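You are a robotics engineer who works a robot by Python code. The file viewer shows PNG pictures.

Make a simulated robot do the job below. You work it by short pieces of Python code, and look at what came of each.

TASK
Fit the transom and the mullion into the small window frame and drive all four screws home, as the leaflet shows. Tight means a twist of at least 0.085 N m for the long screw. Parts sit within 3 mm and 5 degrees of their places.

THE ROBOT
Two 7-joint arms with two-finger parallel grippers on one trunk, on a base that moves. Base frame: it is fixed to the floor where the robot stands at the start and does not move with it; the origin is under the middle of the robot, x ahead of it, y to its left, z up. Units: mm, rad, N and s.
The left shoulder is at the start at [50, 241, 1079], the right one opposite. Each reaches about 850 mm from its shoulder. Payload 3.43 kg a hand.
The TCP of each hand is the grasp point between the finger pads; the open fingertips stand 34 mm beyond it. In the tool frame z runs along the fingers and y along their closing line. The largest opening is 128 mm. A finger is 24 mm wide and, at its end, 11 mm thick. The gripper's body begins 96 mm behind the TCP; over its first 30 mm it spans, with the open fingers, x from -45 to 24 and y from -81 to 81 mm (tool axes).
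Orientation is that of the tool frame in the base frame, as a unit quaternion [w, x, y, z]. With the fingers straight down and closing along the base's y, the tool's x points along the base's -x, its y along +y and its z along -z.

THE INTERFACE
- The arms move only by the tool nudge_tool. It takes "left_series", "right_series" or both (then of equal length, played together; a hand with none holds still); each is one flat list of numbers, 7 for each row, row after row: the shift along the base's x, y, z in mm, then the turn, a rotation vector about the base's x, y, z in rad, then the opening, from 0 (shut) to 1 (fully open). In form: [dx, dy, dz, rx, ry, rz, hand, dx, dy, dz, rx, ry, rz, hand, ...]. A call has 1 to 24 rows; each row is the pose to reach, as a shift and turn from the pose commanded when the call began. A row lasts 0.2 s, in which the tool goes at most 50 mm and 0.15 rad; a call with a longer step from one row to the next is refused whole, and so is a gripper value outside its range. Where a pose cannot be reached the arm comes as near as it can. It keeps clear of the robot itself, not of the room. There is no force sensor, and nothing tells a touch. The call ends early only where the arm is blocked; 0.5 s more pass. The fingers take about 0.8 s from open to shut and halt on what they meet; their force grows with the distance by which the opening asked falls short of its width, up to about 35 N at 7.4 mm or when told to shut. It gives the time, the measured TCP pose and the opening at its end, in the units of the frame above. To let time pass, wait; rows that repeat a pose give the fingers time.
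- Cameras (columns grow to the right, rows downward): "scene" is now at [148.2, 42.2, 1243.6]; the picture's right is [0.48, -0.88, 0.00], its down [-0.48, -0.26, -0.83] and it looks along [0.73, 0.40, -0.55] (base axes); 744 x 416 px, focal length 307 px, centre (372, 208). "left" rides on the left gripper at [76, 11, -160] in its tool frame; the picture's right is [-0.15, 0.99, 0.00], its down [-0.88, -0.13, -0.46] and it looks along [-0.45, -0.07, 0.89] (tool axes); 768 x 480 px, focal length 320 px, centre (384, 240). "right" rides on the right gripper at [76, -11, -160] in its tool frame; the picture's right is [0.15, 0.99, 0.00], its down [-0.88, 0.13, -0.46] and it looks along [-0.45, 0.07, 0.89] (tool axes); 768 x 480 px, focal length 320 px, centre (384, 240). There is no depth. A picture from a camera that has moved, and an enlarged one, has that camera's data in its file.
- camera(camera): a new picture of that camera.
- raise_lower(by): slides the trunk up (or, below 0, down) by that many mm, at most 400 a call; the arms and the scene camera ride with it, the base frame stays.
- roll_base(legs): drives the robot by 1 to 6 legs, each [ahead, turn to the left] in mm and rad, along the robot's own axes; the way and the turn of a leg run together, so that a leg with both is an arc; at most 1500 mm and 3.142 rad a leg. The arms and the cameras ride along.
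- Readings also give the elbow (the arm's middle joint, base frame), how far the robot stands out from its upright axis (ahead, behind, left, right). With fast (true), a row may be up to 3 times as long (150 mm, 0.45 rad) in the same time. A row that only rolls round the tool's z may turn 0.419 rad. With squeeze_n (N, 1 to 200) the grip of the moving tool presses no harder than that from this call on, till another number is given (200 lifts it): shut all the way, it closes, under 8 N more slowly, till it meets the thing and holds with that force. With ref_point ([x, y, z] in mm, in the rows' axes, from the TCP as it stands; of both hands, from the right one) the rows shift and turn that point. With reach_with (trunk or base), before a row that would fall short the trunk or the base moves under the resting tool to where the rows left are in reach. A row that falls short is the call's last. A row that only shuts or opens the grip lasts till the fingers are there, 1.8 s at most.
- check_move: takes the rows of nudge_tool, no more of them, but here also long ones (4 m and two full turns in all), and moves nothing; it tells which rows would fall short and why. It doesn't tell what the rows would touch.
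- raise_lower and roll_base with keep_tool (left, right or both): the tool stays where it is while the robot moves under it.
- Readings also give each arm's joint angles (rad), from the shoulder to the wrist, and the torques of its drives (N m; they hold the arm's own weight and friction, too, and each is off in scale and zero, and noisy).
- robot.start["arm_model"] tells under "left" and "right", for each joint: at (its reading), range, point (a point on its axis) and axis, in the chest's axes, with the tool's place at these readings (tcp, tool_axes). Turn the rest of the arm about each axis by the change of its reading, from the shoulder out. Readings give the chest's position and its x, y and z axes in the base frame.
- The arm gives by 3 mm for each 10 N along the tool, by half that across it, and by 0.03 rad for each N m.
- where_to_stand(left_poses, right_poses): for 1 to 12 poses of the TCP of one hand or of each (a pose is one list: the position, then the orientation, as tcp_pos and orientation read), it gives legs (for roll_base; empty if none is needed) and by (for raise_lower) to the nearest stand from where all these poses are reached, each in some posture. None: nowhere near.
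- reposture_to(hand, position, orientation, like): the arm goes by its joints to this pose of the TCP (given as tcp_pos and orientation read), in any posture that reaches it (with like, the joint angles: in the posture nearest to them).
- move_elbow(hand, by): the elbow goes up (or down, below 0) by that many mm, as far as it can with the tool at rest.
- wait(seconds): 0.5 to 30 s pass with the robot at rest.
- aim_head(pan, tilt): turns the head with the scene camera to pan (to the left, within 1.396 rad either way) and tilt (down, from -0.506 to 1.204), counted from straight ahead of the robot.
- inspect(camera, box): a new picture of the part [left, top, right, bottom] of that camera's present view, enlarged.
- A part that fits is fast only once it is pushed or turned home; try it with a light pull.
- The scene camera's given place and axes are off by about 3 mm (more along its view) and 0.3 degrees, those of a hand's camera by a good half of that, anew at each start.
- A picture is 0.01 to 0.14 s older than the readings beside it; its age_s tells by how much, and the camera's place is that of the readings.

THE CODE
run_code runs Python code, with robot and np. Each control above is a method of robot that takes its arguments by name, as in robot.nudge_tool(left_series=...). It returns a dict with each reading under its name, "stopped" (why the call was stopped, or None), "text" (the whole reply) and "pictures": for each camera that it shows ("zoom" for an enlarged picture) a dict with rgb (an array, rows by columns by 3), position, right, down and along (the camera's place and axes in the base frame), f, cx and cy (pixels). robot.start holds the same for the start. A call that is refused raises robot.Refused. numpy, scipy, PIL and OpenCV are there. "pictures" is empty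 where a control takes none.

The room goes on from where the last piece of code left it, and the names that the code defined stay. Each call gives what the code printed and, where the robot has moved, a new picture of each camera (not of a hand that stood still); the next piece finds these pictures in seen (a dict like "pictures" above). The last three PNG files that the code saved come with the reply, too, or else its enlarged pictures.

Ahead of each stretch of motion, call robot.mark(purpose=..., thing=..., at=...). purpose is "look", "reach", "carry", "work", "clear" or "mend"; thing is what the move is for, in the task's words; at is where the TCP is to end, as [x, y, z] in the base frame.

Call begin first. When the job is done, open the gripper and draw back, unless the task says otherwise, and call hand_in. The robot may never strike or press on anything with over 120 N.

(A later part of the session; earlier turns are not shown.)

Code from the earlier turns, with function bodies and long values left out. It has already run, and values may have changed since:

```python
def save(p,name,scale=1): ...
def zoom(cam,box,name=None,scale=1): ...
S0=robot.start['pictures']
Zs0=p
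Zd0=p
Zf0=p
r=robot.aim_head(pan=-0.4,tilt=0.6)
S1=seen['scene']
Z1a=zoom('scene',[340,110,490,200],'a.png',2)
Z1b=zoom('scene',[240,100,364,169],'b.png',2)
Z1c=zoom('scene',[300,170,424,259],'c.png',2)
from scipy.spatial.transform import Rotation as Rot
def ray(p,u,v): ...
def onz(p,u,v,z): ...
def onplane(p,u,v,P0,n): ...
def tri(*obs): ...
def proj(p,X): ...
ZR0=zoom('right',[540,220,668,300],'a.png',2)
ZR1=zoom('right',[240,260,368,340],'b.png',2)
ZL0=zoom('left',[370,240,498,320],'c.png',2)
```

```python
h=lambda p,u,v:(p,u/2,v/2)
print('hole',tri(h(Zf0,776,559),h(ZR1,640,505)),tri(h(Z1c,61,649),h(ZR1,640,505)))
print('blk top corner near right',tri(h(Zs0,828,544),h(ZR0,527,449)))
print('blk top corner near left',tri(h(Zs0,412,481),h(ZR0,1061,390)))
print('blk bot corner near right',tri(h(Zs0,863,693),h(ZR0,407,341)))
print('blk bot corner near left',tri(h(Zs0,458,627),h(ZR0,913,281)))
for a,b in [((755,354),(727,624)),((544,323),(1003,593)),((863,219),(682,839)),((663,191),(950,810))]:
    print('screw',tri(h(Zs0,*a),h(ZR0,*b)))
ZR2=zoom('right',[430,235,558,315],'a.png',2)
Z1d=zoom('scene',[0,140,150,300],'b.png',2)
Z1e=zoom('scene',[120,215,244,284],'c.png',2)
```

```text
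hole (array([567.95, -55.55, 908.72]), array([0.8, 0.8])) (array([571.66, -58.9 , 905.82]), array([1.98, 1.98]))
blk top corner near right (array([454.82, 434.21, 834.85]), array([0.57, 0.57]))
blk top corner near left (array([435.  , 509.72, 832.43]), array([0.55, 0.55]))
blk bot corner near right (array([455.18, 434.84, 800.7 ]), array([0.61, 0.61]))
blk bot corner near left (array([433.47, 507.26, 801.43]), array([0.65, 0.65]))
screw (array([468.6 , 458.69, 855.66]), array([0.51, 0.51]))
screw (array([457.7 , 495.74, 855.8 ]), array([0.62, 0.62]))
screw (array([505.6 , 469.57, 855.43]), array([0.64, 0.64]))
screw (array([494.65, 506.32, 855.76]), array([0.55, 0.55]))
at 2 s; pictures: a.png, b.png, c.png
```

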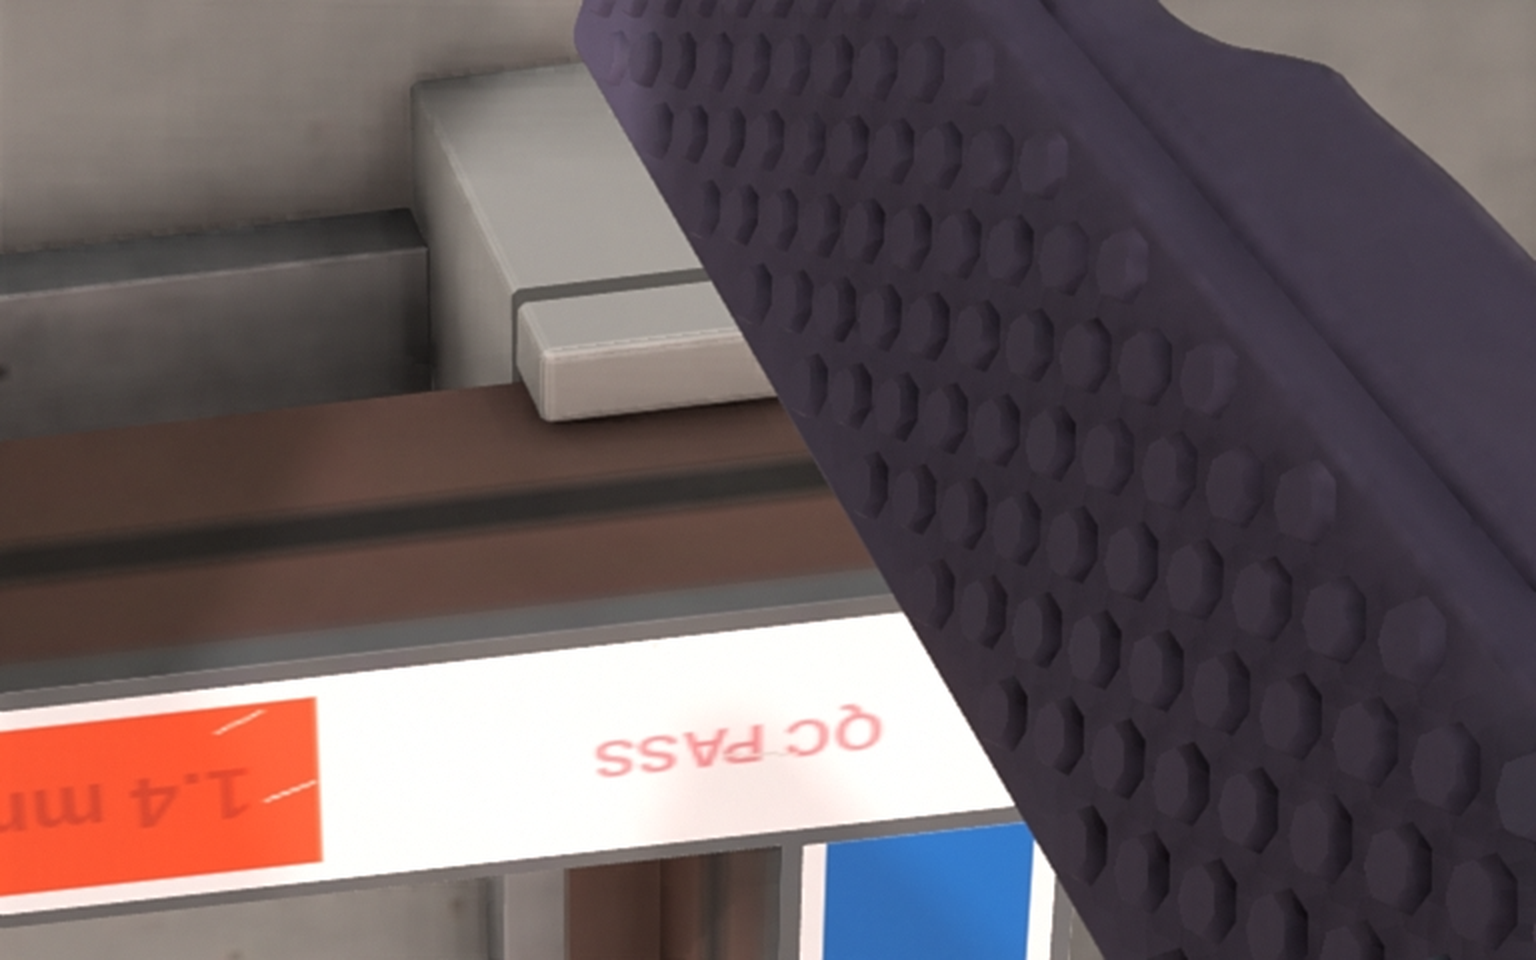

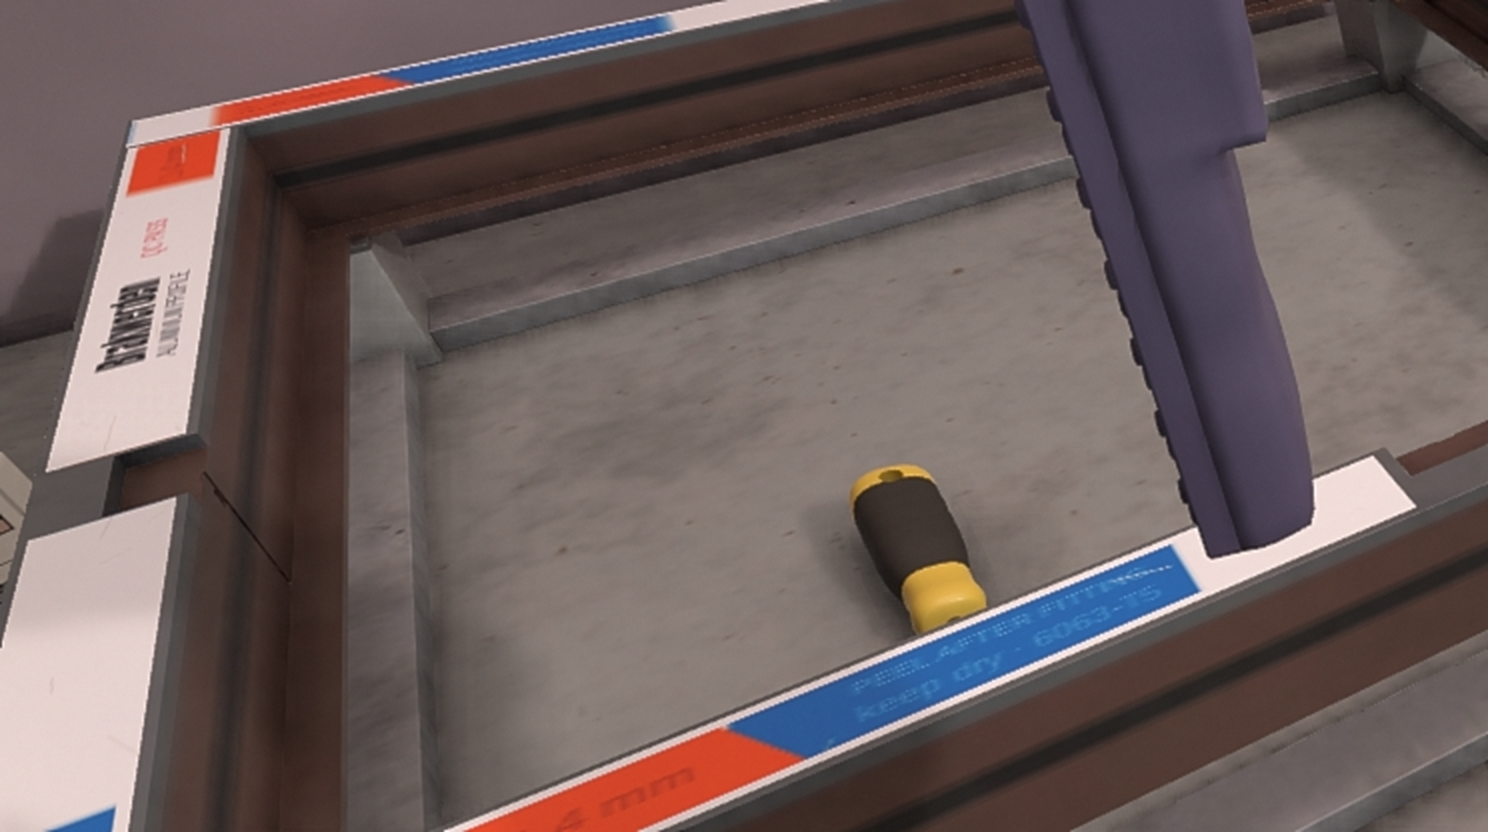

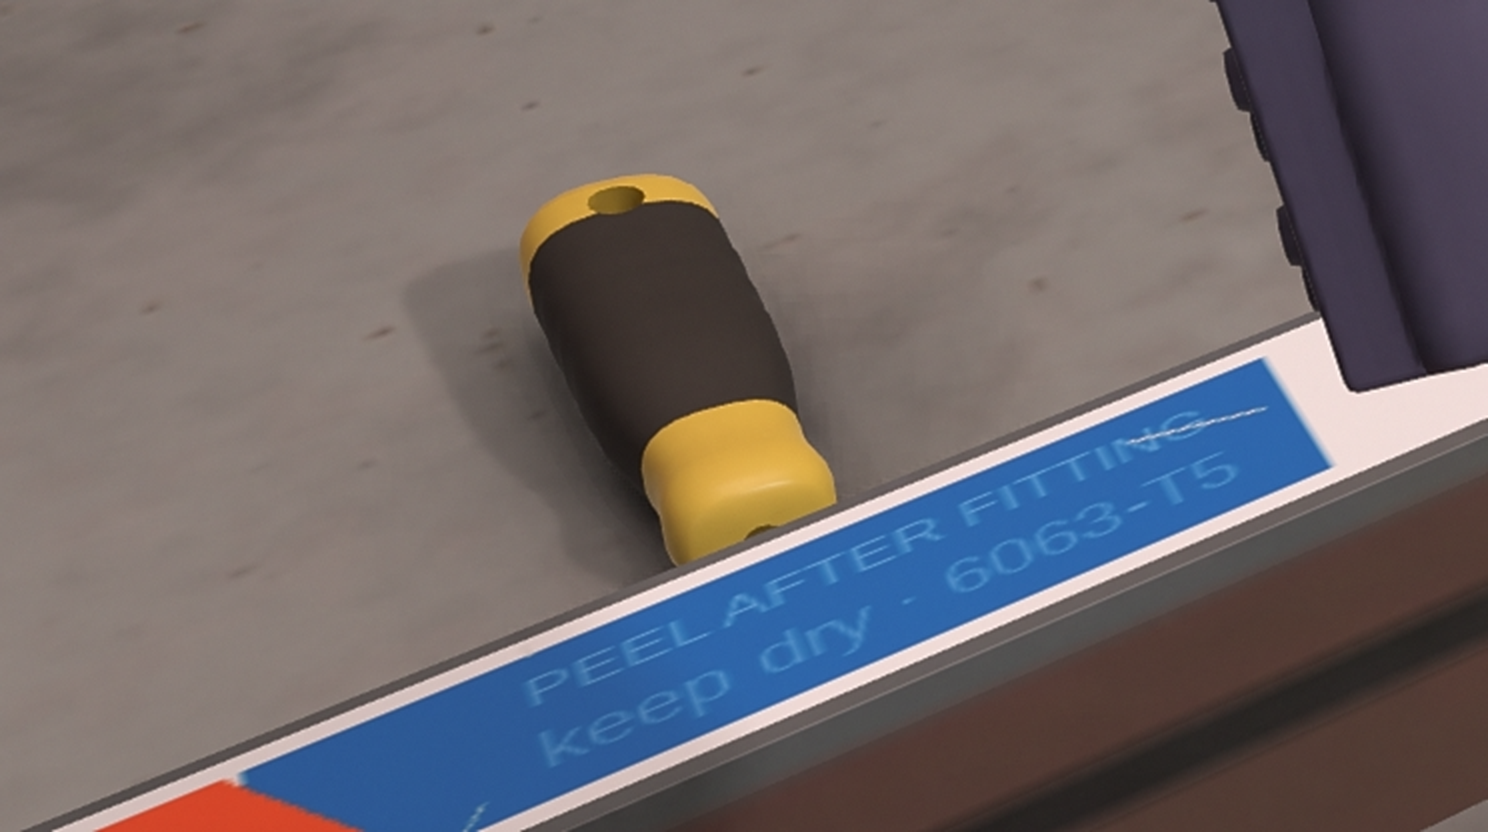

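```python
print('red corner',tri(h(Zd0,31,622),h(ZR2,316,697)),tri(h(Zd0,60,505),h(ZR2,322,860)))
print('blue corner',tri(h(Zd0,1357,805),h(ZR1,1291,542)),tri(h(Z1e,1333,465),h(ZR1,1291,542)))
print('jig',tri(h(ZR2,549,420),h(ZL0,441,625)),tri(h(ZR2,413,88),h(ZL0,388,304)))
zt=922
P={}
def show(n,p,u,v,z):
    P[n]=onz(p,u/2,v/2,z); print(n,P[n])
show('FL',ZL0,833,690,zt)
show('FR',Z1c,1055,150,zt)
show('BR',Z1b,353,167,zt)
show('BRin',Z1b,279,230,zt)
show('BL',Z1d,129,121,zt)
show('BLin',Z1d,246,123,zt)
show('Rn1',Z1b,822,563,zt);show('Rn2',Z1b,902,542,zt);show('Rn3',Z1b,917,624,zt)
show('Ln1',Z1d,199,434,zt);show('Ln2',Z1d,114,457,zt);show('Ln3',Z1d,189,493,zt);show('Ln4',Z1d,104,516,zt)
show('Fn1',Zf0,561,241,zt);show('Fn2',Zf0,602,343,zt);show('Fn3',Zf0,947,388,zt);show('Fn4',Zf0,897,286,zt)
show('Tbot',Z1a,1084,751,800);show('Mbot',Z1a,620,779,800)
for z in (850,855,860):
  print(z)
  show('T1',Z1a,1160,627,z);show('T2',Z1a,1248,592,z);show('T3',Z1a,127,102,z);show('T4',Z1a,197,85,z);show('Tn1',Z1a,494,227,z);show('Tn2',Z1a,560,259,z)
  show('M1',Z1a,663,645,z);show('M2',Z1a,752,603,z);show('M3',Z1a,148,376,z);show('M4',Z1a,238,349,z)
show('SDend',Zd0,735,215,825);show('SDneck',Zd0,738,555,814)
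show('SDend',Z1e,610,190,825);show('SDneck',Z1e,762,537,814)
for n,(u,v) in dict(tFL=(112,265),tBL=(222,152)).items(): print(n,onz(S0['scene'],u,v,800))
for n,(u,v) in dict(tFR=(517,178),tBR=(363,117)).items(): print(n,onz(S1,u,v,800))
print('leaflet',onz(S0['scene'],230,185,800),onz(S0['scene'],359,173,800))
```

```text
red corner (array([500.48, 194.66, 925.61]), array([0.46, 0.46])) (array([526.49, 202.32, 924.77]), array([0.51, 0.51]))
blue corner (array([548.13,  32.16, 925.16]), array([0.57, 0.57])) (array([552.71,  29.58, 921.44]), array([2.26, 2.26]))
jig (array([488.96, 236.81, 868.13]), array([0.05, 0.05])) (array([479.53, 233.8 , 785.37]), array([0.3, 0.3]))
FL [468.75 292.65 922.  ]
FR [ 638.96 -293.12  922.  ]
BR [1235.78 -118.91  922.  ]
BRin [1187.53  -93.26  922.  ]
BL [1073.9   462.01  922.  ]
BLin [1050.69  412.42  922.  ]
Rn1 [ 909.91 -175.27  922.  ]
Rn2 [ 914.49 -194.22  922.  ]
Rn3 [ 870.31 -186.22  922.  ]
Ln1 [764.27 330.64 922.  ]
Ln2 [759.35 350.69 922.  ]
Ln3 [726.42 320.11 922.  ]
Ln4 [722.43 339.41 922.  ]
Fn1 [601.71 -25.21 922.  ]
Fn2 [582.7  -30.91 922.  ]
Fn3 [594.15 -69.23 922.  ]
Fn4 [612.72 -63.9  922.  ]
Tbot [ 737.87 -523.41  800.  ]
Mbot [ 778.01 -387.62  800.  ]
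850
T1 [ 720.43 -528.41  850.  ]
T2 [ 727.97 -565.03  850.  ]
T3 [1266.97 -406.88  850.  ]
T4 [1276.1  -441.57  850.  ]
Tn1 [1077.66 -487.09  850.  ]
Tn2 [1039.11 -495.65  850.  ]
M1 [ 766.56 -392.3   850.  ]
M2 [ 778.63 -428.    850.  ]
M3 [ 999.02 -320.58  850.  ]
M4 [1008.35 -356.74  850.  ]
855
T1 [ 713.18 -522.12  855.  ]
T2 [ 720.63 -558.26  855.  ]
T3 [1252.75 -402.13  855.  ]
T4 [1261.77 -436.38  855.  ]
Tn1 [1065.86 -481.32  855.  ]
Tn2 [1027.8  -489.78  855.  ]
M1 [ 758.72 -387.74  855.  ]
M2 [ 770.63 -422.99  855.  ]
M3 [ 988.22 -316.93  855.  ]
M4 [ 997.43 -352.63  855.  ]
860
T1 [ 705.93 -515.82  860.  ]
T2 [ 713.28 -551.5   860.  ]
T3 [1238.53 -397.39  860.  ]
T4 [1247.43 -431.19  860.  ]
Tn1 [1054.05 -475.56  860.  ]
Tn2 [1016.48 -483.9   860.  ]
M1 [ 750.89 -383.18  860.  ]
M2 [ 762.64 -417.97  860.  ]
M3 [ 977.41 -313.29  860.  ]
M4 [ 986.51 -348.53  860.  ]
SDend [799.39 171.53 825.  ]
SDneck [704.18 141.58 814.  ]
SDend [804.51 164.31 825.  ]
SDneck [707.9  136.42 814.  ]
tFL [299.18 728.66 800.  ]
tBL [ 803.04 1013.76  800.  ]
tFR [ 725.76 -747.2   800.  ]
tBR [1435.36 -533.88  800.  ]
leaflet [646.92 789.21 800.  ] [895.38 493.36 800.  ]
at 2 s; pictures: none, as the robot has not moved
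```

```python
robot.mark(purpose="look", thing="room between the robot and the table", at=[299.6,51.4,1163.8])
r=robot.aim_head(pan=0.0,tilt=1.2)
print(r['text'])
```

```text
t: 2.9
left_tcp_pos: [192.0, 237.1, 1209.7]
left_orientation: [0.001, 0.0, 1.0, 0.0]
left_finger_gap: 128.1
left_joint angles: [0.108, 2.339, 0.955, 1.871, -0.367, 1.997, -2.166]
left_joint torques: [1.95, 5.33, 1.64, -4.4, 0.07, 0.01, -0.02]
left_elbow: [38.6, 452.8, 1305.1]
right_tcp_pos: [299.6, 51.4, 1163.8]
right_orientation: [0.001, 0.0, 1.0, 0.0]
right_finger_gap: 128.2
right_joint angles: [2.243, -0.002, -1.255, 1.347, -0.932, 1.953, -1.553]
right_joint torques: [10.49, 3.61, 5.13, -2.73, 0.06, 0.01, -0.14]
right_elbow: [289.3, -223.6, 1274.4]
trunk travel left (down, up): [-250.0, 151.0]
robot x, y, heading: [-4.1, -3.2, -0.004]
stands out: [360.0, 280.0, 526.0, 297.0]
chest position: [-1.2, 0.6, 1078.8]
chest axes: [[1.0, 0.0, 0.0], [0.0, 1.0, 0.0], [0.0, 0.0, 1.0]]
head pan, tilt: [-0.141, 0.991]
cut short: leg 1
at 3 s; pictures: scene
```

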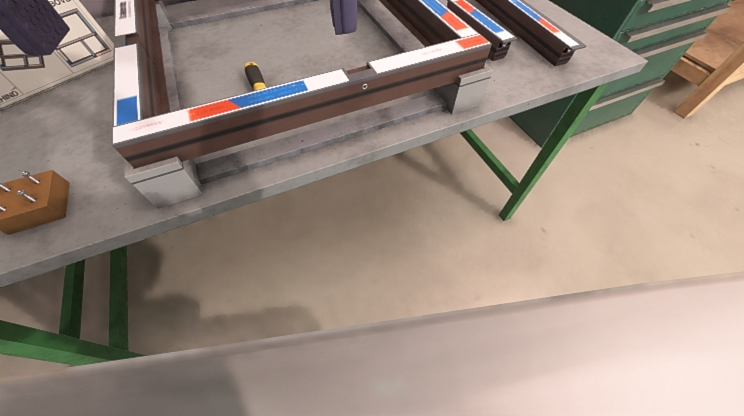

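```python
S2=seen['scene']
print({k:v for k,v in S2.items() if k!='rgb'})
Z2a=zoom('scene',[100,105,224,215],'a.png',2)
Z2b=zoom('scene',[430,15,590,120],'b.png',2)
Z2c=zoom('scene',[280,50,404,119])
Z2d=zoom('scene',[60,0,184,69])
Z2e=zoom('scene',[0,160,124,229])
ZL1=zoom('left',[180,0,480,188],'c.png',2)
print({k:v for k,v in ZL1.items() if k!='rgb'})
```

```text
{'position': array([ 139.6,   -9.9, 1210.9]), 'right': array([-0.14, -0.99,  0.  ]), 'down': array([-0.83,  0.12, -0.55]), 'along': array([ 0.54, -0.08, -0.84]), 'f': 307.0, 'cx': 372.0, 'cy': 208.0, 'age_s': 0.047}
{'position': array([ 116.9,  248.4, 1369.1]), 'right': array([0.15, 0.99, 0.  ]), 'down': array([ 0.88, -0.13,  0.46]), 'along': array([ 0.45, -0.07, -0.89]), 'f': 816.2, 'cx': 521.9, 'cy': 612.8, 'age_s': 0.051}
at 3 s; pictures: a.png, b.png, c.png
```

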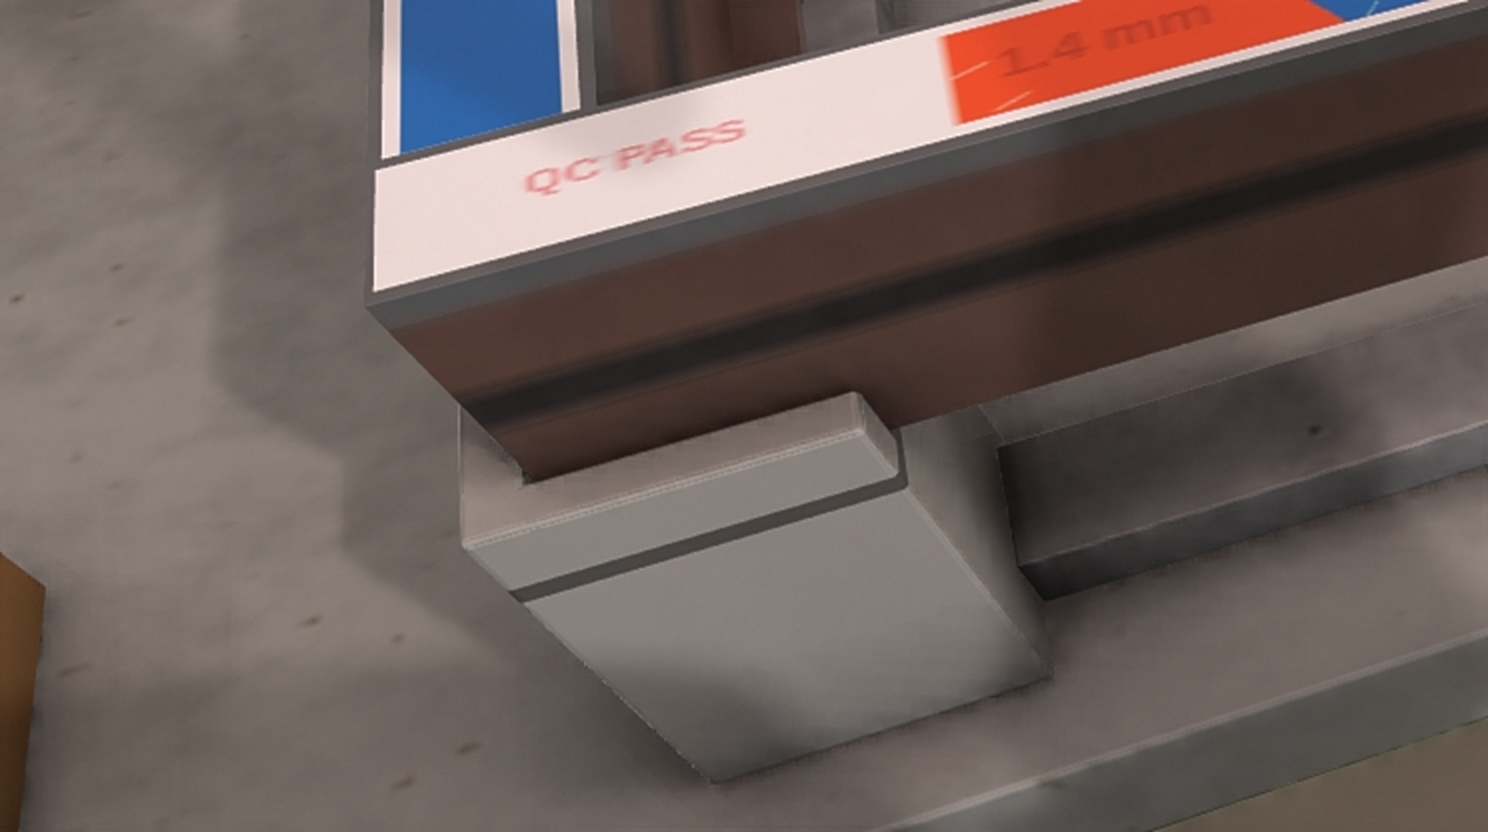

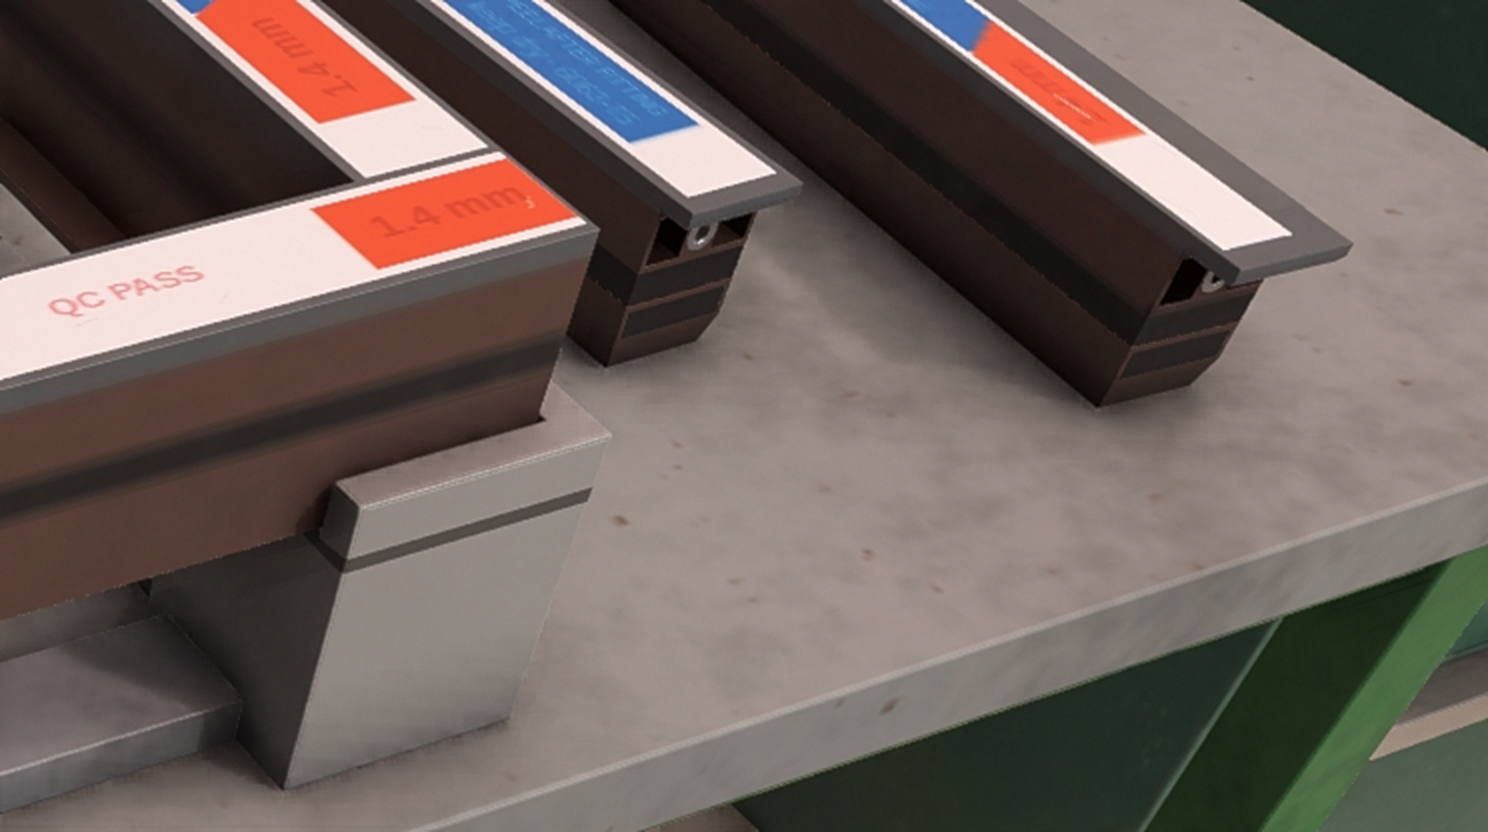

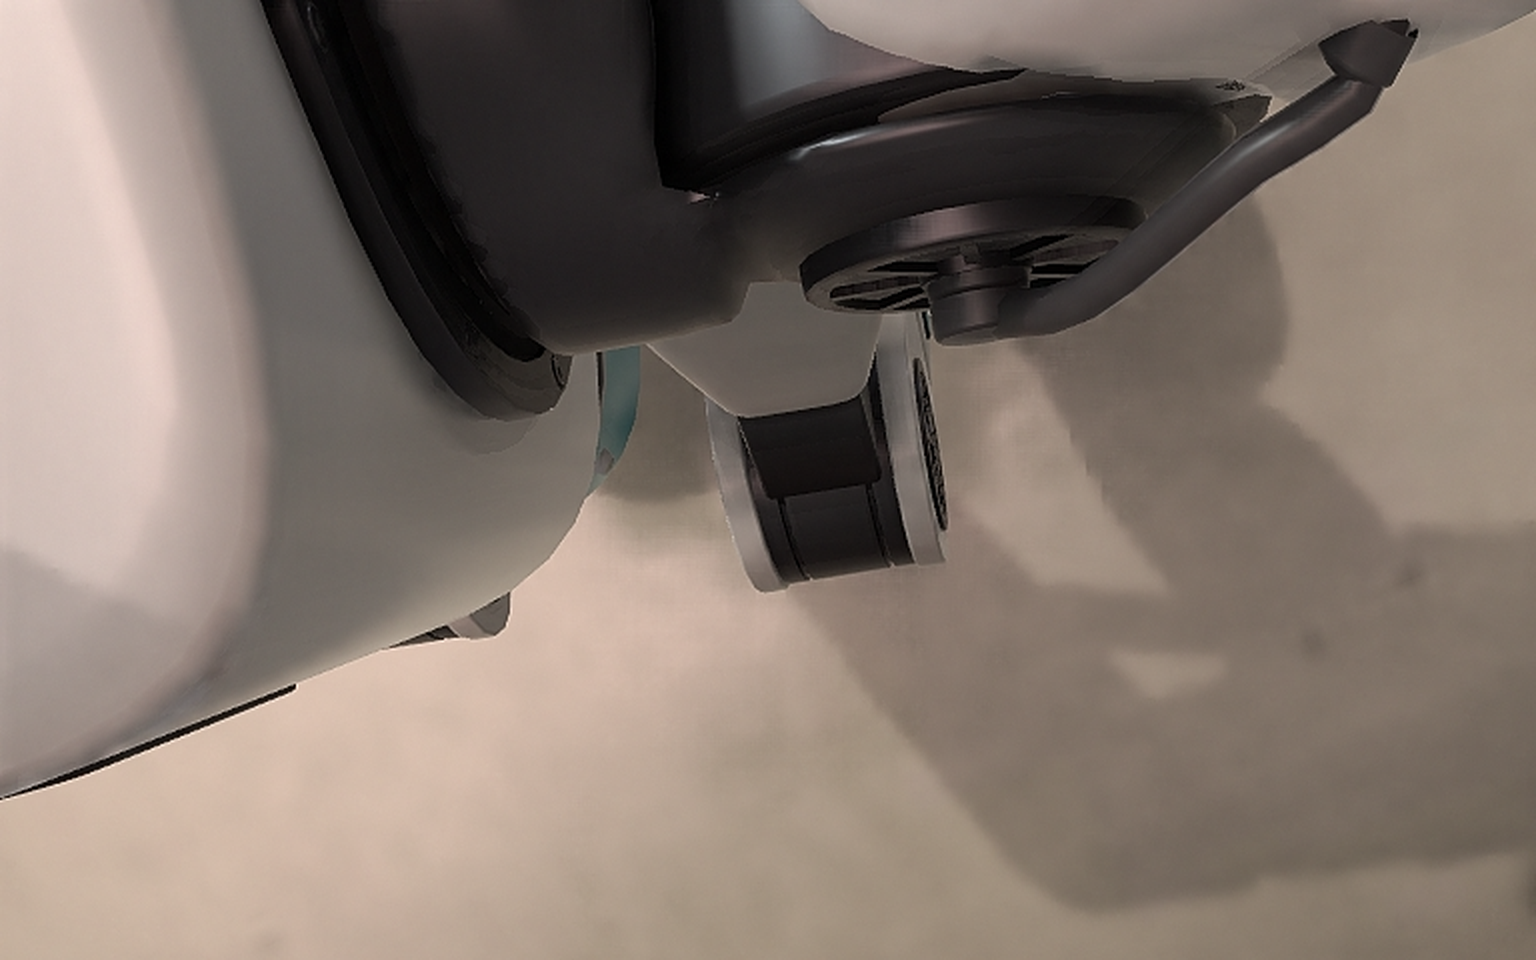

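```python
from scipy.optimize import least_squares
OBS=[]  # (point, cam, pic, u, v)
def camname(p): return p['cam']
def tag(cam,*ps):
    for p in ps: p['cam']=cam
tag('scene',Zs0,Zd0,Zf0,Z1a,Z1b,Z1c,Z1d,Z1e,Z2a,Z2b,Z2c,Z2d,Z2e,S1,S2,S0['scene']);tag('right',ZR0,ZR1,ZR2,S0['right']);tag('left',ZL0,ZL1,S0['left'])
def ob(n,*l,s=2):
    for p,u,v in l: OBS.append((n,p,u/s,v/s))
ob('FH',(Zf0,776,559),(Z1c,61,649),(ZR1,640,505))
ob('t_reda',(Zd0,31,622),(ZR2,316,697),(Z2a,960,123))
ob('t_redb',(Zd0,60,505),(ZR2,322,860),(Z2a,941,38))
ob('t_blua',(Zd0,1357,805),(ZR1,1291,542),(Z1e,1333,465))
ob('t_blub',(Zd0,1328,673),(Z1e,1267,357))
ob('t_FL',(ZL0,833,690),(Z2a,365,304))
ob('t_FLt',(ZL0,829,707),(Z2a,373,292))
ob('g_j1',(ZL0,388,304),(ZR2,413,88),(Z2a,1053,675))
ob('g_j2',(ZL0,765,157),(Z2a,715,783))
ob('t_FR',(Z1c,1055,150),(Z2b,599,229))
ob('t_redc',(Z1c,771,168),(Z2b,311,209))
ob('g_j3',(Z1c,886,714),(Z2b,284,790))
ob('g_j4',(Z1c,1103,598),(Z2b,509,718))
ob('t_tp1',(Zf0,1023,480),(Z1c,159,523));ob('t_tp2',(Zf0,931,300),(Z1c,75,439))
ob('t_tp3',(Zf0,591,419),(Z1d,1417,506));ob('t_tp4',(Zf0,526,246),(Z1d,1374,457))
ob('b1',(Zs0,828,544),(ZR0,527,449));ob('b2',(Zs0,412,481),(ZR0,1061,390))
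ob('g_b3',(Zs0,863,693),(ZR0,407,341));ob('g_b4',(Zs0,458,627),(ZR0,913,281))
for i,(a,b) in enumerate([((755,354),(727,624)),((544,323),(1003,593)),((863,219),(682,839)),((663,191),(950,810))]):
    ob('s_%d'%i,(Zs0,*a),(ZR0,*b))
ob('g_Tb',(Z1a,1084,751),(Z2b,1098,406));ob('g_Mb',(Z1a,620,779),(Z2b,607,367))
ob('p_T1',(Z1a,1160,627),(Z2b,1240,270));ob('p_T2',(Z1a,1248,592),(Z2b,1353,243))
ob('p_M1',(Z1a,663,645),(Z2b,694,213));ob('p_M2',(Z1a,752,603),(Z2b,802,183))
CAL={c:np.zeros(6) for c in ('scene','left','right')}
def key(p): return (p['cam'],)+tuple(np.round(p['position'],1))+tuple(np.round(p['along'],3))
def corr(p,e=None):
    if e is None: e=CAL[p['cam']]
    R=np.array([p['right'],p['down'],p['along']]).T
    U_,_,V_=np.linalg.svd(R);R=U_@V_
    R2=R@Rot.from_rotvec(e[3:]).as_matrix()
    q=dict(p);q['position']=np.array(p['position'])+R@e[:3];q['right'],q['down'],q['along']=R2.T
    return q
def BA(verbose=True,extra=None):
    names=sorted({o[0] for o in OBS}); keys=sorted({key(o[1]) for o in OBS}); cams=['scene','left','right']
    X0=[]
    for n in names:
        l=[(corr(p),u,v) for m,p,u,v in OBS if m==n]
        X0.append(PT[n] if n in PT else tri(*l)[0])
    groups=sorted({n[0] for n in names if n[1:2]=='_'})
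    x0=np.concatenate([np.concatenate([CAL[c] for c in cams]),np.zeros(6*len(keys)),np.ravel(X0),[np.mean([X[2] for n,X in zip(names,X0) if n[:2]==g+'_']) for g in groups]])
    sc={'scene':np.array([2,2,4,.004,.004,.004]),'left':np.array([1.2,1.2,2,.0025,.0025,.0025])};sc['right']=sc['left']
    ki=[keys.index(key(o[1])) for o in OBS];ni=[names.index(o[0]) for o in OBS];ci=[cams.index(o[1]['cam']) for o in OBS]
    Rs=np.array([np.array([o[1]['right'],o[1]['down'],o[1]['along']]).T for o in OBS]);Ps=np.array([o[1]['position'] for o in OBS])
    uv=np.array([[(o[2]-o[1]['cx'])/o[1]['f'],(o[3]-o[1]['cy'])/o[1]['f']] for o in OBS]);fs=np.array([min(o[1]['f'],1500) for o in OBS])
    def unpack(x):
        a=18;b=a+6*len(keys);c=b+3*len(names)
        return x[:18].reshape(3,6),x[a:b].reshape(-1,6),x[b:c].reshape(-1,3),x[c:]
    def res(x):
        E,K,X,G=unpack(x);e=E[ci]+K[ki]
        d=np.einsum('nji,nj->ni',Rs,X[ni]-Ps)-e[:,:3]
        d=Rot.from_rotvec(e[:,3:]).inv().apply(d)
        r=[((d[:,:2]/d[:,2:]-uv)*fs[:,None]/0.7).ravel()]
        r+=[E[i]/sc[c] for i,c in enumerate(cams)]
        r.append((K/np.array([.3,.3,.3,.0008,.0008,.0008])).ravel())
        r.append(np.array([(Xn[2]-G[groups.index(n[0])])/(0.8 if n[0]=='g' else .2) for n,Xn in zip(names,X) if n[1:2]=='_']))
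        if extra: r.append(extra(dict(zip(names,X))))
        return np.concatenate(r)
    s=least_squares(res,x0,x_scale='jac',loss='soft_l1')
    E,K,X,G=unpack(s.x)
    sd=np.sqrt(np.diag(np.linalg.inv(s.jac.T@s.jac)));sE,sK,sX,sG=unpack(sd)
    for i,c in enumerate(cams): CAL[c]=E[i].copy()
    PT.update(dict(zip(names,X)))
    KE.update(dict(zip(keys,K)))
    r=res(s.x)[:2*len(OBS)].reshape(-1,2)*.7
    print('cost',s.cost,'rms px',np.sqrt((r**2).mean()),dict(zip(groups,np.round(G,1))),sG)
    for i,c in enumerate(cams): print(c,E[i,:3],E[i,3:]*1000,'sd',sE[i,:3],sE[i,3:]*1000)
    for o,rr in zip(OBS,r):
        if np.abs(rr).max()>1.5: print('  big',o[0],o[1]['cam'],rr)
    if verbose:
        for n,a,b in zip(names,X,sX): print(n,a,b)
    return dict(zip(groups,G))
PT={};KE={}
G=BA()
```

```text
cost 9.825896554123345 rms px 0.24870120472308943 {'g': np.float64(782.6), 'p': np.float64(835.8), 's': np.float64(839.4), 't': np.float64(912.4)} [4.21 5.13 3.94 3.07]
scene [-0.4   3.68 -2.14] [ 0.09  1.83 -1.56] sd [0.99 1.02 1.13] [1.91 1.74 1.43]
left [0.07 0.01 0.77] [-0.43  0.45  0.04] sd [1.14 1.04 1.89] [1.78 2.3  2.37]
right [-1.1   0.31 -0.55] [ 0.2   0.04 -0.2 ] sd [1.1  1.06 1.23] [1.99 1.67 1.77]
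FH [578.45 -60.33 896.69] [3.73 1.44 3.4 ]
b1 [463.29 446.62 817.75] [3.23 3.57 4.29]
b2 [442.91 525.12 814.92] [3.14 4.32 4.38]
g_Mb [ 795.81 -399.67  782.52] [5.8  4.2  4.28]
g_Tb [ 755.22 -540.23  782.49] [5.51 5.37 4.27]
g_b3 [463.59 447.1  782.53] [3.14 3.3  4.27]
g_b4 [441.43 522.7  782.59] [3.03 3.88 4.27]
g_j1 [481.35 234.06 782.63] [3.11 1.76 4.22]
g_j2 [461.31 303.05 782.48] [2.95 2.21 4.18]
g_j3 [ 620.56 -246.72  782.55] [4.22 2.78 4.27]
g_j4 [ 639.76 -314.85  782.64] [4.42 3.34 4.28]
p_M1 [ 782.82 -402.93  835.82] [8.34 5.46 5.13]
p_M2 [ 794.69 -439.96  835.82] [8.52 5.93 5.13]
p_T1 [ 734.68 -543.66  835.81] [7.82 7.23 5.13]
p_T2 [ 743.   -582.01  835.82] [7.94 7.73 5.13]
s_0 [477.52 471.94 839.38] [3.25 3.59 3.94]
s_1 [466.3  510.4  839.38] [3.19 3.9  3.94]
s_2 [515.68 482.92 839.38] [3.56 3.69 3.94]
s_3 [504.56 521.33 839.38] [3.5  4.   3.94]
t_FL [476.58 293.73 912.39] [2.88 1.94 3.07]
t_FLt [479.44 293.08 912.46] [2.9  1.94 3.07]
t_FR [ 647.22 -298.5   912.44] [4.09 3.05 3.08]
t_blua [559.19  30.08 912.47] [3.39 1.07 3.07]
t_blub [585.32  37.55 912.41] [3.59 1.11 3.08]
t_reda [510.26 198.22 912.45] [3.09 1.44 3.07]
t_redb [536.28 205.93 912.44] [3.27 1.49 3.08]
t_redc [ 664.43 -236.25  912.44] [4.19 2.61 3.08]
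t_tp1 [588.27 -82.55 912.45] [3.59 1.53 3.08]
t_tp2 [620.88 -73.07 912.44] [3.82 1.52 3.08]
t_tp3 [574.66 -34.72 912.44] [3.51 1.29 3.08]
t_tp4 [606.9  -25.31 912.44] [3.74 1.3  3.08]
at 3 s; pictures: none, as the robot has not moved
```

```python
d=PT['t_FL']-PT['t_FR'];TH=np.arctan2(-d[0],d[1]);print('angle',TH,np.degrees(TH),np.linalg.norm(d))
def setTH(t):
    global TH,RF,U,W,Zv
    TH=t;RF=Rot.from_rotvec([0,0,t]).as_matrix();U,W,Zv=RF.T
setTH(TH)
F=lambda X: np.asarray(X)@RF      # base -> frame axes
B=lambda X: np.asarray(X,float)@RF.T
def cz(p,u,v,z,s=2): return F(onz(corr(p),u/s,v/s,z))
zt=G['t'];zp=G['p'];zg=G['g']
for n,a in dict(FL=(ZL0,833,690),FR=(Z1c,1055,150),BR=(Z1b,353,167),BRin=(Z1b,279,230),BL=(Z1d,129,121),BLin=(Z1d,246,123),Rn1=(Z1b,822,563),Rn2=(Z1b,902,542),Rn3=(Z1b,917,624),Ln1=(Z1d,199,434),Ln2=(Z1d,114,457),Ln3=(Z1d,189,493),Ln4=(Z1d,104,516),Fn1=(Zf0,561,241),Fn2=(Zf0,602,343),Fn3=(Zf0,947,388),Fn4=(Zf0,897,286)).items(): print(n,cz(*a,zt))
for n,a in dict(T1=(1160,627),T2=(1248,592),T3=(127,102),T4=(197,85),Tn1=(494,227),Tn2=(560,259),M1=(663,645),M2=(752,603),M3=(148,376),M4=(238,349)).items(): print(n,cz(Z1a,*a,zp))
for n in ('FH','s_0','s_1','s_2','s_3','b1','b2','g_j1','g_j2','g_Tb','g_Mb'): print(n,F(PT[n]))
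print('SD',cz(Zd0,735,215,zg+25),cz(Zd0,738,555,zg+14))
print('table',cz(S0['scene'],112,265,zg,1),cz(S1,517,178,zg,1),cz(Z2a,1400,650,zg),cz(S1,363,117,zg,1))
print('leaflet',cz(S0['scene'],230,185,zg,1),cz(S0['scene'],359,173,zg,1),cz(S2,115,61,zg,1))
print('legs',cz(S1,455,328,0,1),cz(S0['scene'],235,415,0,1),cz(S2,505,220,0,1))
AM=robot.start['arm_model']
def fk(side,q,all=False):
    m=AM[side];R=np.eye(3);t=np.zeros(3);pts=[];axs=[]
    for a,p,q0,qq in zip(m['axis'],m['point'],m['at'],q):
        a=np.array(a);a=a/np.linalg.norm(a);p=np.array(p)
        pts.append(R@p+t);axs.append(R@a)
        K=np.array([[0,-a[2],a[1]],[a[2],0,-a[0]],[-a[1],a[0],0]]);th=qq-q0
        Ri=np.eye(3)+np.sin(th)*K+(1-np.cos(th))*K@K
        t=t+R@(p-Ri@p);R=R@Ri
    T=R@np.array(m['tcp'])+t;RT=R@np.array(m['tool_axes']).T
    return (T,RT,np.array(pts),np.array(axs)) if all else (T,RT)
def ik(side,p,R,q0,it=60,marg=0.03):
    lo,hi=np.array(AM[side]['range']).T;q=np.array(q0,float)
    for i in range(it):
        T,RT,pts,axs=fk(side,q,True)
        e=np.concatenate([(p-T)/300,Rot.from_matrix(R@RT.T).as_rotvec()])
        if np.linalg.norm(e)<3e-4: break
        J=np.vstack([np.cross(axs,T-pts).T/300,axs.T])
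        free=np.ones(7,bool)
        for k in range(3):
            Jf=J*free;dq=Jf.T@np.linalg.solve(Jf@Jf.T+2e-3*np.eye(6),e)
            hit=((q<=lo+marg)&(dq<0))|((q>=hi-marg)&(dq>0))
            if not hit.any():break
            free&=~hit
        dq*=min(1,0.3/max(1e-9,np.abs(dq).max()));q=np.clip(q+dq,lo+marg,hi-marg)
    return q,np.linalg.norm(e)
def chest(bu,bw,hd,z): return B([bu,bw,z]),Rot.from_rotvec([0,0,TH+hd]).as_matrix()
def tochest(p,R,ch): return ch[1].T@(p-ch[0]),ch[1].T@R
def quat(R):
    x,y,z,w=Rot.from_matrix(R).as_quat();return [float(w),float(x),float(y),float(z)]
def qmat(q): return Rot.from_quat([q[1],q[2],q[3],q[0]]).as_matrix()
def ori(z,x):
    z=np.array(z,float);z/=np.linalg.norm(z);x=np.array(x,float);x-=z*(x@z);x/=np.linalg.norm(x)
    return RF@np.array([x,np.cross(z,x),z]).T
for s in ('left','right'): print(fk(s,AM[s]['at'],True)[2],fk(s,[0]*7,True))
# gripper plate in the tool frame
pl=S0['left'];Rt=qmat(robot.start['left_orientation']);Tt=np.array(robot.start['left_tcp_pos'])
for uv in [(58,420),(122,345),(668,283),(699,312),(708,352),(290,238),(279,207),(486,177),(485,210)]:
    for zz in (-96,34):
        print(uv,Rt.T@(onplane(pl,*uv,Tt+Rt[:,2]*zz,Rt[:,2])-Tt),end='  ')
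    print()
```

```text
angle 0.2805268770692874 16.07300609605544 616.3196796281752
FL [539.19 150.39 912.44]
FR [ 539.17 -466.12  912.44]
BR [1173.42 -463.25  912.44]
BRin [1133.28 -424.36  912.44]
BL [1175.54  152.18  912.44]
BLin [1139.22  110.29  912.44]
Rn1 [ 838.36 -426.62  912.44]
Rn2 [ 837.56 -446.58  912.44]
Rn3 [ 796.43 -426.19  912.44]
Ln1 [836.68 111.44 912.44]
Ln2 [837.44 132.45 912.44]
Ln3 [796.72 111.86 912.44]
Ln4 [798.18 131.88 912.44]
Fn1 [ 578.32 -197.18  912.44]
Fn2 [ 557.94 -197.38  912.44]
Fn3 [ 558.44 -238.48  912.44]
Fn4 [ 578.27 -238.52  912.44]
T1 [ 555.81 -726.38  835.82]
T2 [ 552.88 -765.01  835.82]
T3 [1131.3  -761.16  835.82]
T4 [1130.6  -798.27  835.82]
Tn1 [ 921.46 -787.07  835.82]
Tn2 [ 880.87 -784.6   835.82]
M1 [ 640.19 -604.06  835.82]
M2 [ 642.01 -643.01  835.82]
M3 [ 890.59 -599.04  835.82]
M4 [ 889.62 -637.64  835.82]
FH [ 539.13 -218.12  896.69]
s_0 [589.51 321.29 839.38]
s_1 [589.39 361.35 839.38]
s_2 [629.22 321.28 839.38]
s_3 [629.17 361.26 839.38]
b1 [568.84 300.89 817.75]
b2 [570.98 381.97 814.92]
g_j1 [527.33  91.64 782.63]
g_j2 [527.18 163.49 782.48]
g_Tb [ 576.13 -728.2   782.49]
g_Mb [ 654.05 -604.38  782.52]
SD [837.49 -60.47 807.55] [733.25 -62.87 796.55]
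table [496.97 635.62 782.55] [ 499.99 -949.16  782.55] [502.44  18.51 782.55] [1266.29 -938.75  782.55]
leaflet [859.66 596.46 782.55] [1023.16  232.11  782.55] [1025.65  232.88  782.55]
legs [ 551.49 -902.81    0.  ] [548.08 591.66   0.  ] [ 541.44 -905.31    0.  ]
[[ 50.  176.8   0. ]
 [ 50.  241.2   0. ]
 [ 43.1 308.   64.3]
 [ 37.1 452.7 227.1]
 [ 87.8 390.7 283.7]
 [192.1 236.9 367.8]
 [192.1 236.9 312.8]] (array([  49.93,  241.28, -845.94]), array([[-1.,  0.,  0.],
       [ 0.,  1.,  0.],
       [-0.,  0., -1.]]), array([[  50.  ,  176.8 ,    0.  ],
       [  50.  ,  241.2 ,    0.  ],
       [  50.04,  241.28,  -92.97],
       [  70.  ,  241.33, -309.95],
       [  49.99,  241.31, -405.96],
       [  50.  ,  241.26, -609.94],
       [  50.01,  241.25, -664.94]]), array([[ 0., -1.,  0.],
       [ 1.,  0., -0.],
       [-0.,  0.,  1.],
       [-0., -1., -0.],
       [ 0., -0.,  1.],
       [-0., -1., -0.],
       [-0., -0.,  1.]]))
[[  50.  -176.7    0. ]
 [  50.  -241.1    0. ]
 [ 122.8 -241.    57.8]
 [ 288.8 -221.7  197.7]
 [ 303.5 -136.8  244.6]
 [ 300.2   52.3  320.9]
 [ 300.2   52.4  265.9]] (array([  49.78, -241.12, -845.95]), array([[-1.,  0., -0.],
       [ 0.,  1.,  0.],
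       [ 0.,  0., -1.]]), array([[  50.  , -176.7 ,    0.  ],
       [  50.  , -241.1 ,    0.  ],
       [  49.98, -241.13,  -92.96],
       [  69.98, -241.2 , -309.98],
       [  49.94, -241.07, -406.01],
       [  49.87, -241.1 , -609.95],
       [  49.78, -241.09, -664.95]]), array([[ 0., -1.,  0.],
       [-1.,  0., -0.],
       [ 0.,  0., -1.],
       [-0., -1., -0.],
       [-0.,  0., -1.],
       [-0., -1., -0.],
       [-0.,  0., -1.]]))
(58, 420) [  -4.79 -103.98  -96.  ]  (58, 420) [-167.56 -339.81   34.  ]  
(122, 345) [ 21.84 -67.74 -96.  ]  (122, 345) [ -86.46 -229.41   34.  ]  
(668, 283) [ 21.12  72.06 -96.  ]  (668, 283) [-88.64 196.35  34.  ]  
(699, 312) [ 10.71  82.   -96.  ]  (699, 312) [-120.35  226.64   34.  ]  
(708, 352) [ -4.22  88.49 -96.  ]  (708, 352) [-165.81  246.39   34.  ]  
(290, 238) [ 46.28 -14.14 -96.  ]  (290, 238) [-12.02 -66.19  34.  ]  
(279, 207) [ 53.76 -14.38 -96.  ]  (279, 207) [ 10.75 -66.92  34.  ]  
(486, 177) [ 53.8   29.06 -96.  ]  (486, 177) [10.87 65.38 34.  ]  
(485, 210) [ 46.58  28.81 -96.  ]  (485, 210) [-11.11  64.63  34.  ]
at 3 s; pictures: none, as the robot has not moved
```

```python
ST=dict(robot.start)
def upd(r):
    for k,v in r.items():
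        if k not in('pictures','text'): ST[k]=v
    return r
upd(r)
def basepose():
    ax=np.array(ST['chest axes']);c=F(ST['chest position']);return c[0],c[1],np.arctan2(ax[0][1],ax[0][0])-TH
def sim_legs(p,legs):
    u,w,hd=p;out=[]
    for a,t in legs:
        for k in range(20):
            u+=a/20*np.cos(hd+t/40);w+=a/20*np.sin(hd+t/40);hd+=t/20;out.append((u,w,hd))
    return np.array(out)
def twoarcs(p,goal,x0):
    f=lambda x:(sim_legs(p,[(x[0],x[1]),(x[0],x[2])])[-1]-goal)*[1,1,300]
    s=least_squares(f,x0);x=s.x;return [[x[0],x[1]],[x[0],x[2]]]
print(basepose())
legs=twoarcs(basepose(),np.array([300,-250,0.0]),[200,-.5,.8]);print(legs);print(sim_legs(basepose(),legs)[::4])
rng=np.random.default_rng(0)
def sols(side,p,R,ch,n=40):
    pc,Rc=tochest(p,R,ch);lo,hi=np.array(AM[side]['range']).T;out=[]
    for i in range(n):
        q,e=ik(side,pc,Rc,rng.uniform(lo,hi))
        if e<1e-3:
            el=F(ch[0]+ch[1]@fk(side,q,True)[2][3]);out.append((q,el))
    return out
ch=chest(300,-250,0,1079)
q=np.array(ST['right_joint angles'])
for nm,p,R in [('pre',B([600,-560,1000]),ori([0,0,-1],[-1,0,0])),('pick',B([843,-763,840]),ori([0,0,-1],[-1,0.06,0])),('lift',B([830,-600,1010]),ori([0,0,-1],[-1,0.5,0])),('over',B([817,-157,990]),ori([0,0,-1],[0,1,0])),('place',B([817,-157,916]),ori([0,0,-1],[0,1,0]))]:
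    q,e=ik('right',*tochest(p,R,ch),q);print(nm,q,round(e,4),F(ch[0]+ch[1]@fk('right',q,True)[2][3]))
```

```text
(np.float64(-0.986974458409687), np.float64(0.9087801815878829), np.float64(-0.2805268770692874))
[[np.float64(206.95228467118025), np.float64(-0.9671717189572224)], [np.float64(206.95228467118025), np.float64(1.2476985960265092)]]
[[   8.88   -2.2    -0.33]
 [  46.53  -19.26   -0.52]
 [  80.19  -43.24   -0.72]
 [ 108.61  -73.25   -0.91]
 [ 130.74 -108.16   -1.1 ]
 [ 146.28 -146.48   -1.19]
 [ 166.45 -182.51   -0.94]
 [ 194.88 -212.45   -0.69]
 [ 229.84 -234.43   -0.44]
 [ 269.13 -247.1    -0.19]]
pre [ 1.81  1.3  -1.22  2.24 -1.13  1.98 -2.11] 0.0 [ 445.67 -785.03 1109.66]
pick [ 1.6   1.02 -1.64  1.09 -1.57  1.52 -2.97] 0.0721 [ 529.02 -744.91 1083.44]
lift [ 1.89  0.82 -1.54  1.24 -1.45  1.89 -2.23] 0.0001 [ 564.81 -704.06 1149.66]
over [ 1.88 -0.29 -1.58  0.63 -1.31  1.75 -0.63] 0.0001 [ 627.46 -382.95 1167.35]
place [ 1.76 -0.23 -1.64  0.79 -1.36  1.62 -0.56] 0.0001 [ 642.35 -401.03 1132.93]
at 3 s; pictures: none, as the robot has not moved
```

```python
def threelegs(p,goal,a1,a2,x0):
    f=lambda x:(sim_legs(p,[(a1,x[0]),(x[1],0),(a2,x[2])])[-1]-goal)*[1,1,300]
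    s=least_squares(f,x0);x=s.x;assert s.cost<1e-3
    return [[float(a1),float(x[0])],[float(x[1]),0.0],[float(a2),float(x[2])]]
legs=threelegs(basepose(),np.array([298,-255,0.03]),60,70,[-.5,260,.8]);print(legs)
def brief(r):
    upd(r)
    print('t',r['t'],'stopped',r['stopped'],'base',np.array(basepose()),'chest z',ST['chest position'][2],'out',ST['stands out'])
    for s in('left','right'):
        R=RF.T@qmat(ST[s+'_orientation'])
        print(s,'tcp',F(ST[s+'_tcp_pos']),'z',np.round(R[:,2],3).tolist(),'x',np.round(R[:,0],3).tolist(),'gap',ST[s+'_finger_gap'],'elb',F(ST[s+'_elbow']))
        print('   q',ST[s+'_joint angles'],'tq',ST[s+'_joint torques'])
    known=set(ST.keys())
    for l in r['text'].split('\n'):
        if l.split(':')[0] not in ('t','left_tcp_pos','left_orientation','left_finger_gap','left_joint angles','left_joint torques','left_elbow','right_tcp_pos','right_orientation','right_finger_gap','right_joint angles','right_joint torques','right_elbow','trunk travel left (down, up)','robot x, y, heading','stands out','chest position','chest axes','head pan, tilt'): print('  >',l)
robot.mark(purpose="reach", thing="transom", at=B([843,-763,840]).tolist())
r=robot.roll_base(legs=legs);brief(r)
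```

```text
[[60.0, -0.5388233009941796], [272.08335603331943, 0.0], [70.0, 0.8493501780634666]]
t 8.6 stopped None base [ 302.36 -256.65    0.04] chest z 1079.1 out [360.0, 280.0, 526.0, 297.0]
left tcp [ 484.18  -12.44 1209.7 ] z [-0.0, -0.002, -1.0] x [-0.999, -0.041, 0.0] gap 128.1 elb [ 320.12  197.59 1307.3 ]
   q [0.108, 2.339, 0.955, 1.873, -0.367, 1.995, -2.166] tq [1.55, 5.81, 1.65, -4.41, 0.13, 0.03, -0.01]
right tcp [ 599.39 -191.22 1163.4 ] z [0.0, 0.0, -1.0] x [-0.999, -0.041, 0.0] gap 128.2 elb [ 597.76 -465.6  1277.  ]
   q [2.243, -0.002, -1.255, 1.346, -0.932, 1.955, -1.553] tq [10.14, 3.57, 4.83, -2.46, 0.08, -0.07, -0.13]
at 9 s; pictures: scene, right, left
```

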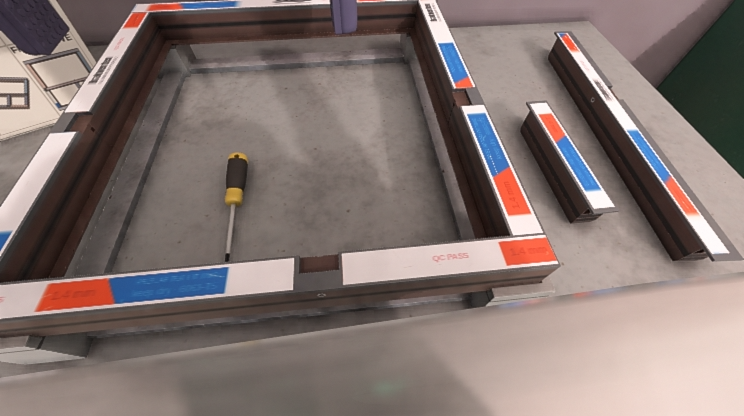

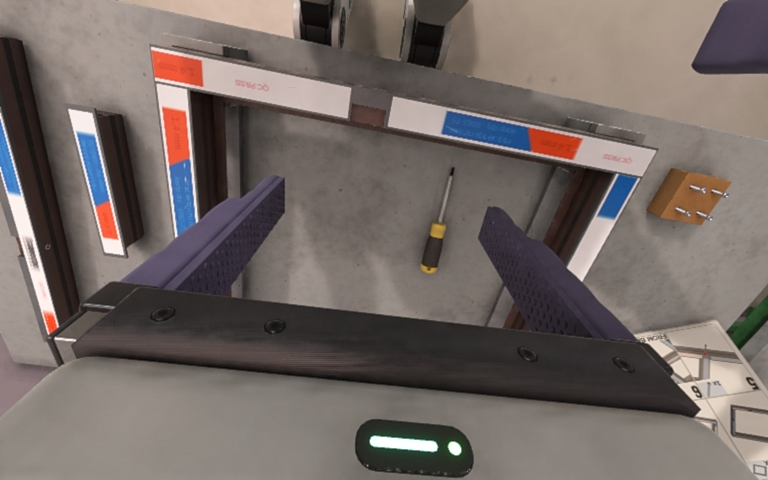

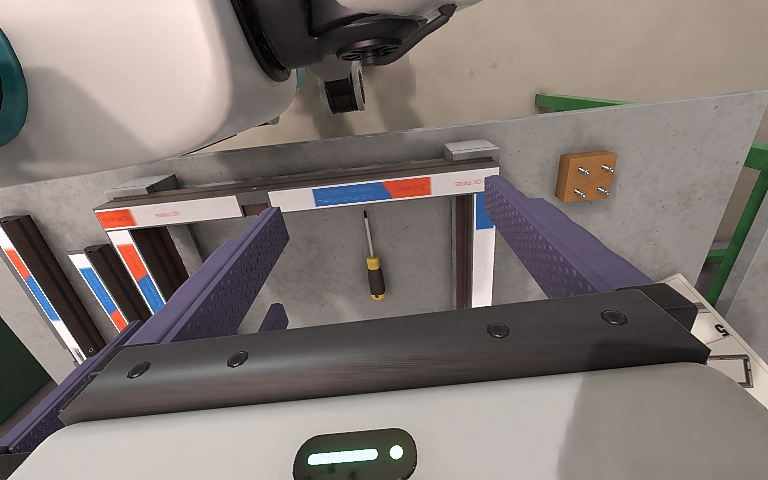

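```python
V3={c:dict(seen[c],cam=c) for c in seen}
def zoom(cam,box,name=None,scale=1):
    r=robot.inspect(camera=cam,box=[int(round(b)) for b in box]); p=r['pictures']['zoom'];p['cam']=cam
    if name: save(p,name,scale)
    return p
CUR=dict(V3)
def fresh(cam):
    r=robot.camera(camera=cam);p=r['pictures'][cam];p['cam']=cam;CUR[cam]=p;return p
def snap(cam,Xf,mag=6,name=None,scale=1):
    p=CUR[cam];H,Wd=p['rgb'].shape[:2];u,v=proj(corr(p),B(Xf));w_,h_=Wd/mag,H/mag
    l=np.clip(u-w_/2,0,Wd-w_);t=np.clip(v-h_/2,0,H-h_)
    return zoom(cam,[l,t,l+w_,t+h_],name,scale)
def mosaic(ps,name,cols=2):
    ims=[np.asarray(p['rgb'] if isinstance(p,dict) else p) for p in ps]
    H=max(i.shape[0] for i in ims);Wd=max(i.shape[1] for i in ims);rows=-(-len(ims)//cols)
    M=np.zeros((H*rows,Wd*cols,3),np.uint8)
    for k,i in enumerate(ims): M[k//cols*H:k//cols*H+i.shape[0],k%cols*Wd:k%cols*Wd+i.shape[1]]=i
    save(M,name)
A1=snap('scene',[817,120,905]);A2=snap('scene',[817,-436,905]);A3=snap('scene',[570,-745,820]);A4=snap('scene',[1100,-778,830])
mosaic([A1,A2,A3,A4],'a.png')
A5=zoom('right',[630,310,768,480]);A6=zoom('scene',[0,30,124,140]);A7=snap('right',[640,-60,795]);A8=snap('scene',[660,-60,795])
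mosaic([np.rot90(A5['rgb'],2),A6,A7,A8],'b.png')
A9=snap('right',[880,-770,830]);A10=snap('right',[570,-745,820]);A11=snap('right',[560,-218,905]);A12=snap('left',[570,-745,820])
mosaic([A9,A10,A11,A12],'c.png')
```

```text
at 9 s; pictures: a.png, b.png, c.png
```

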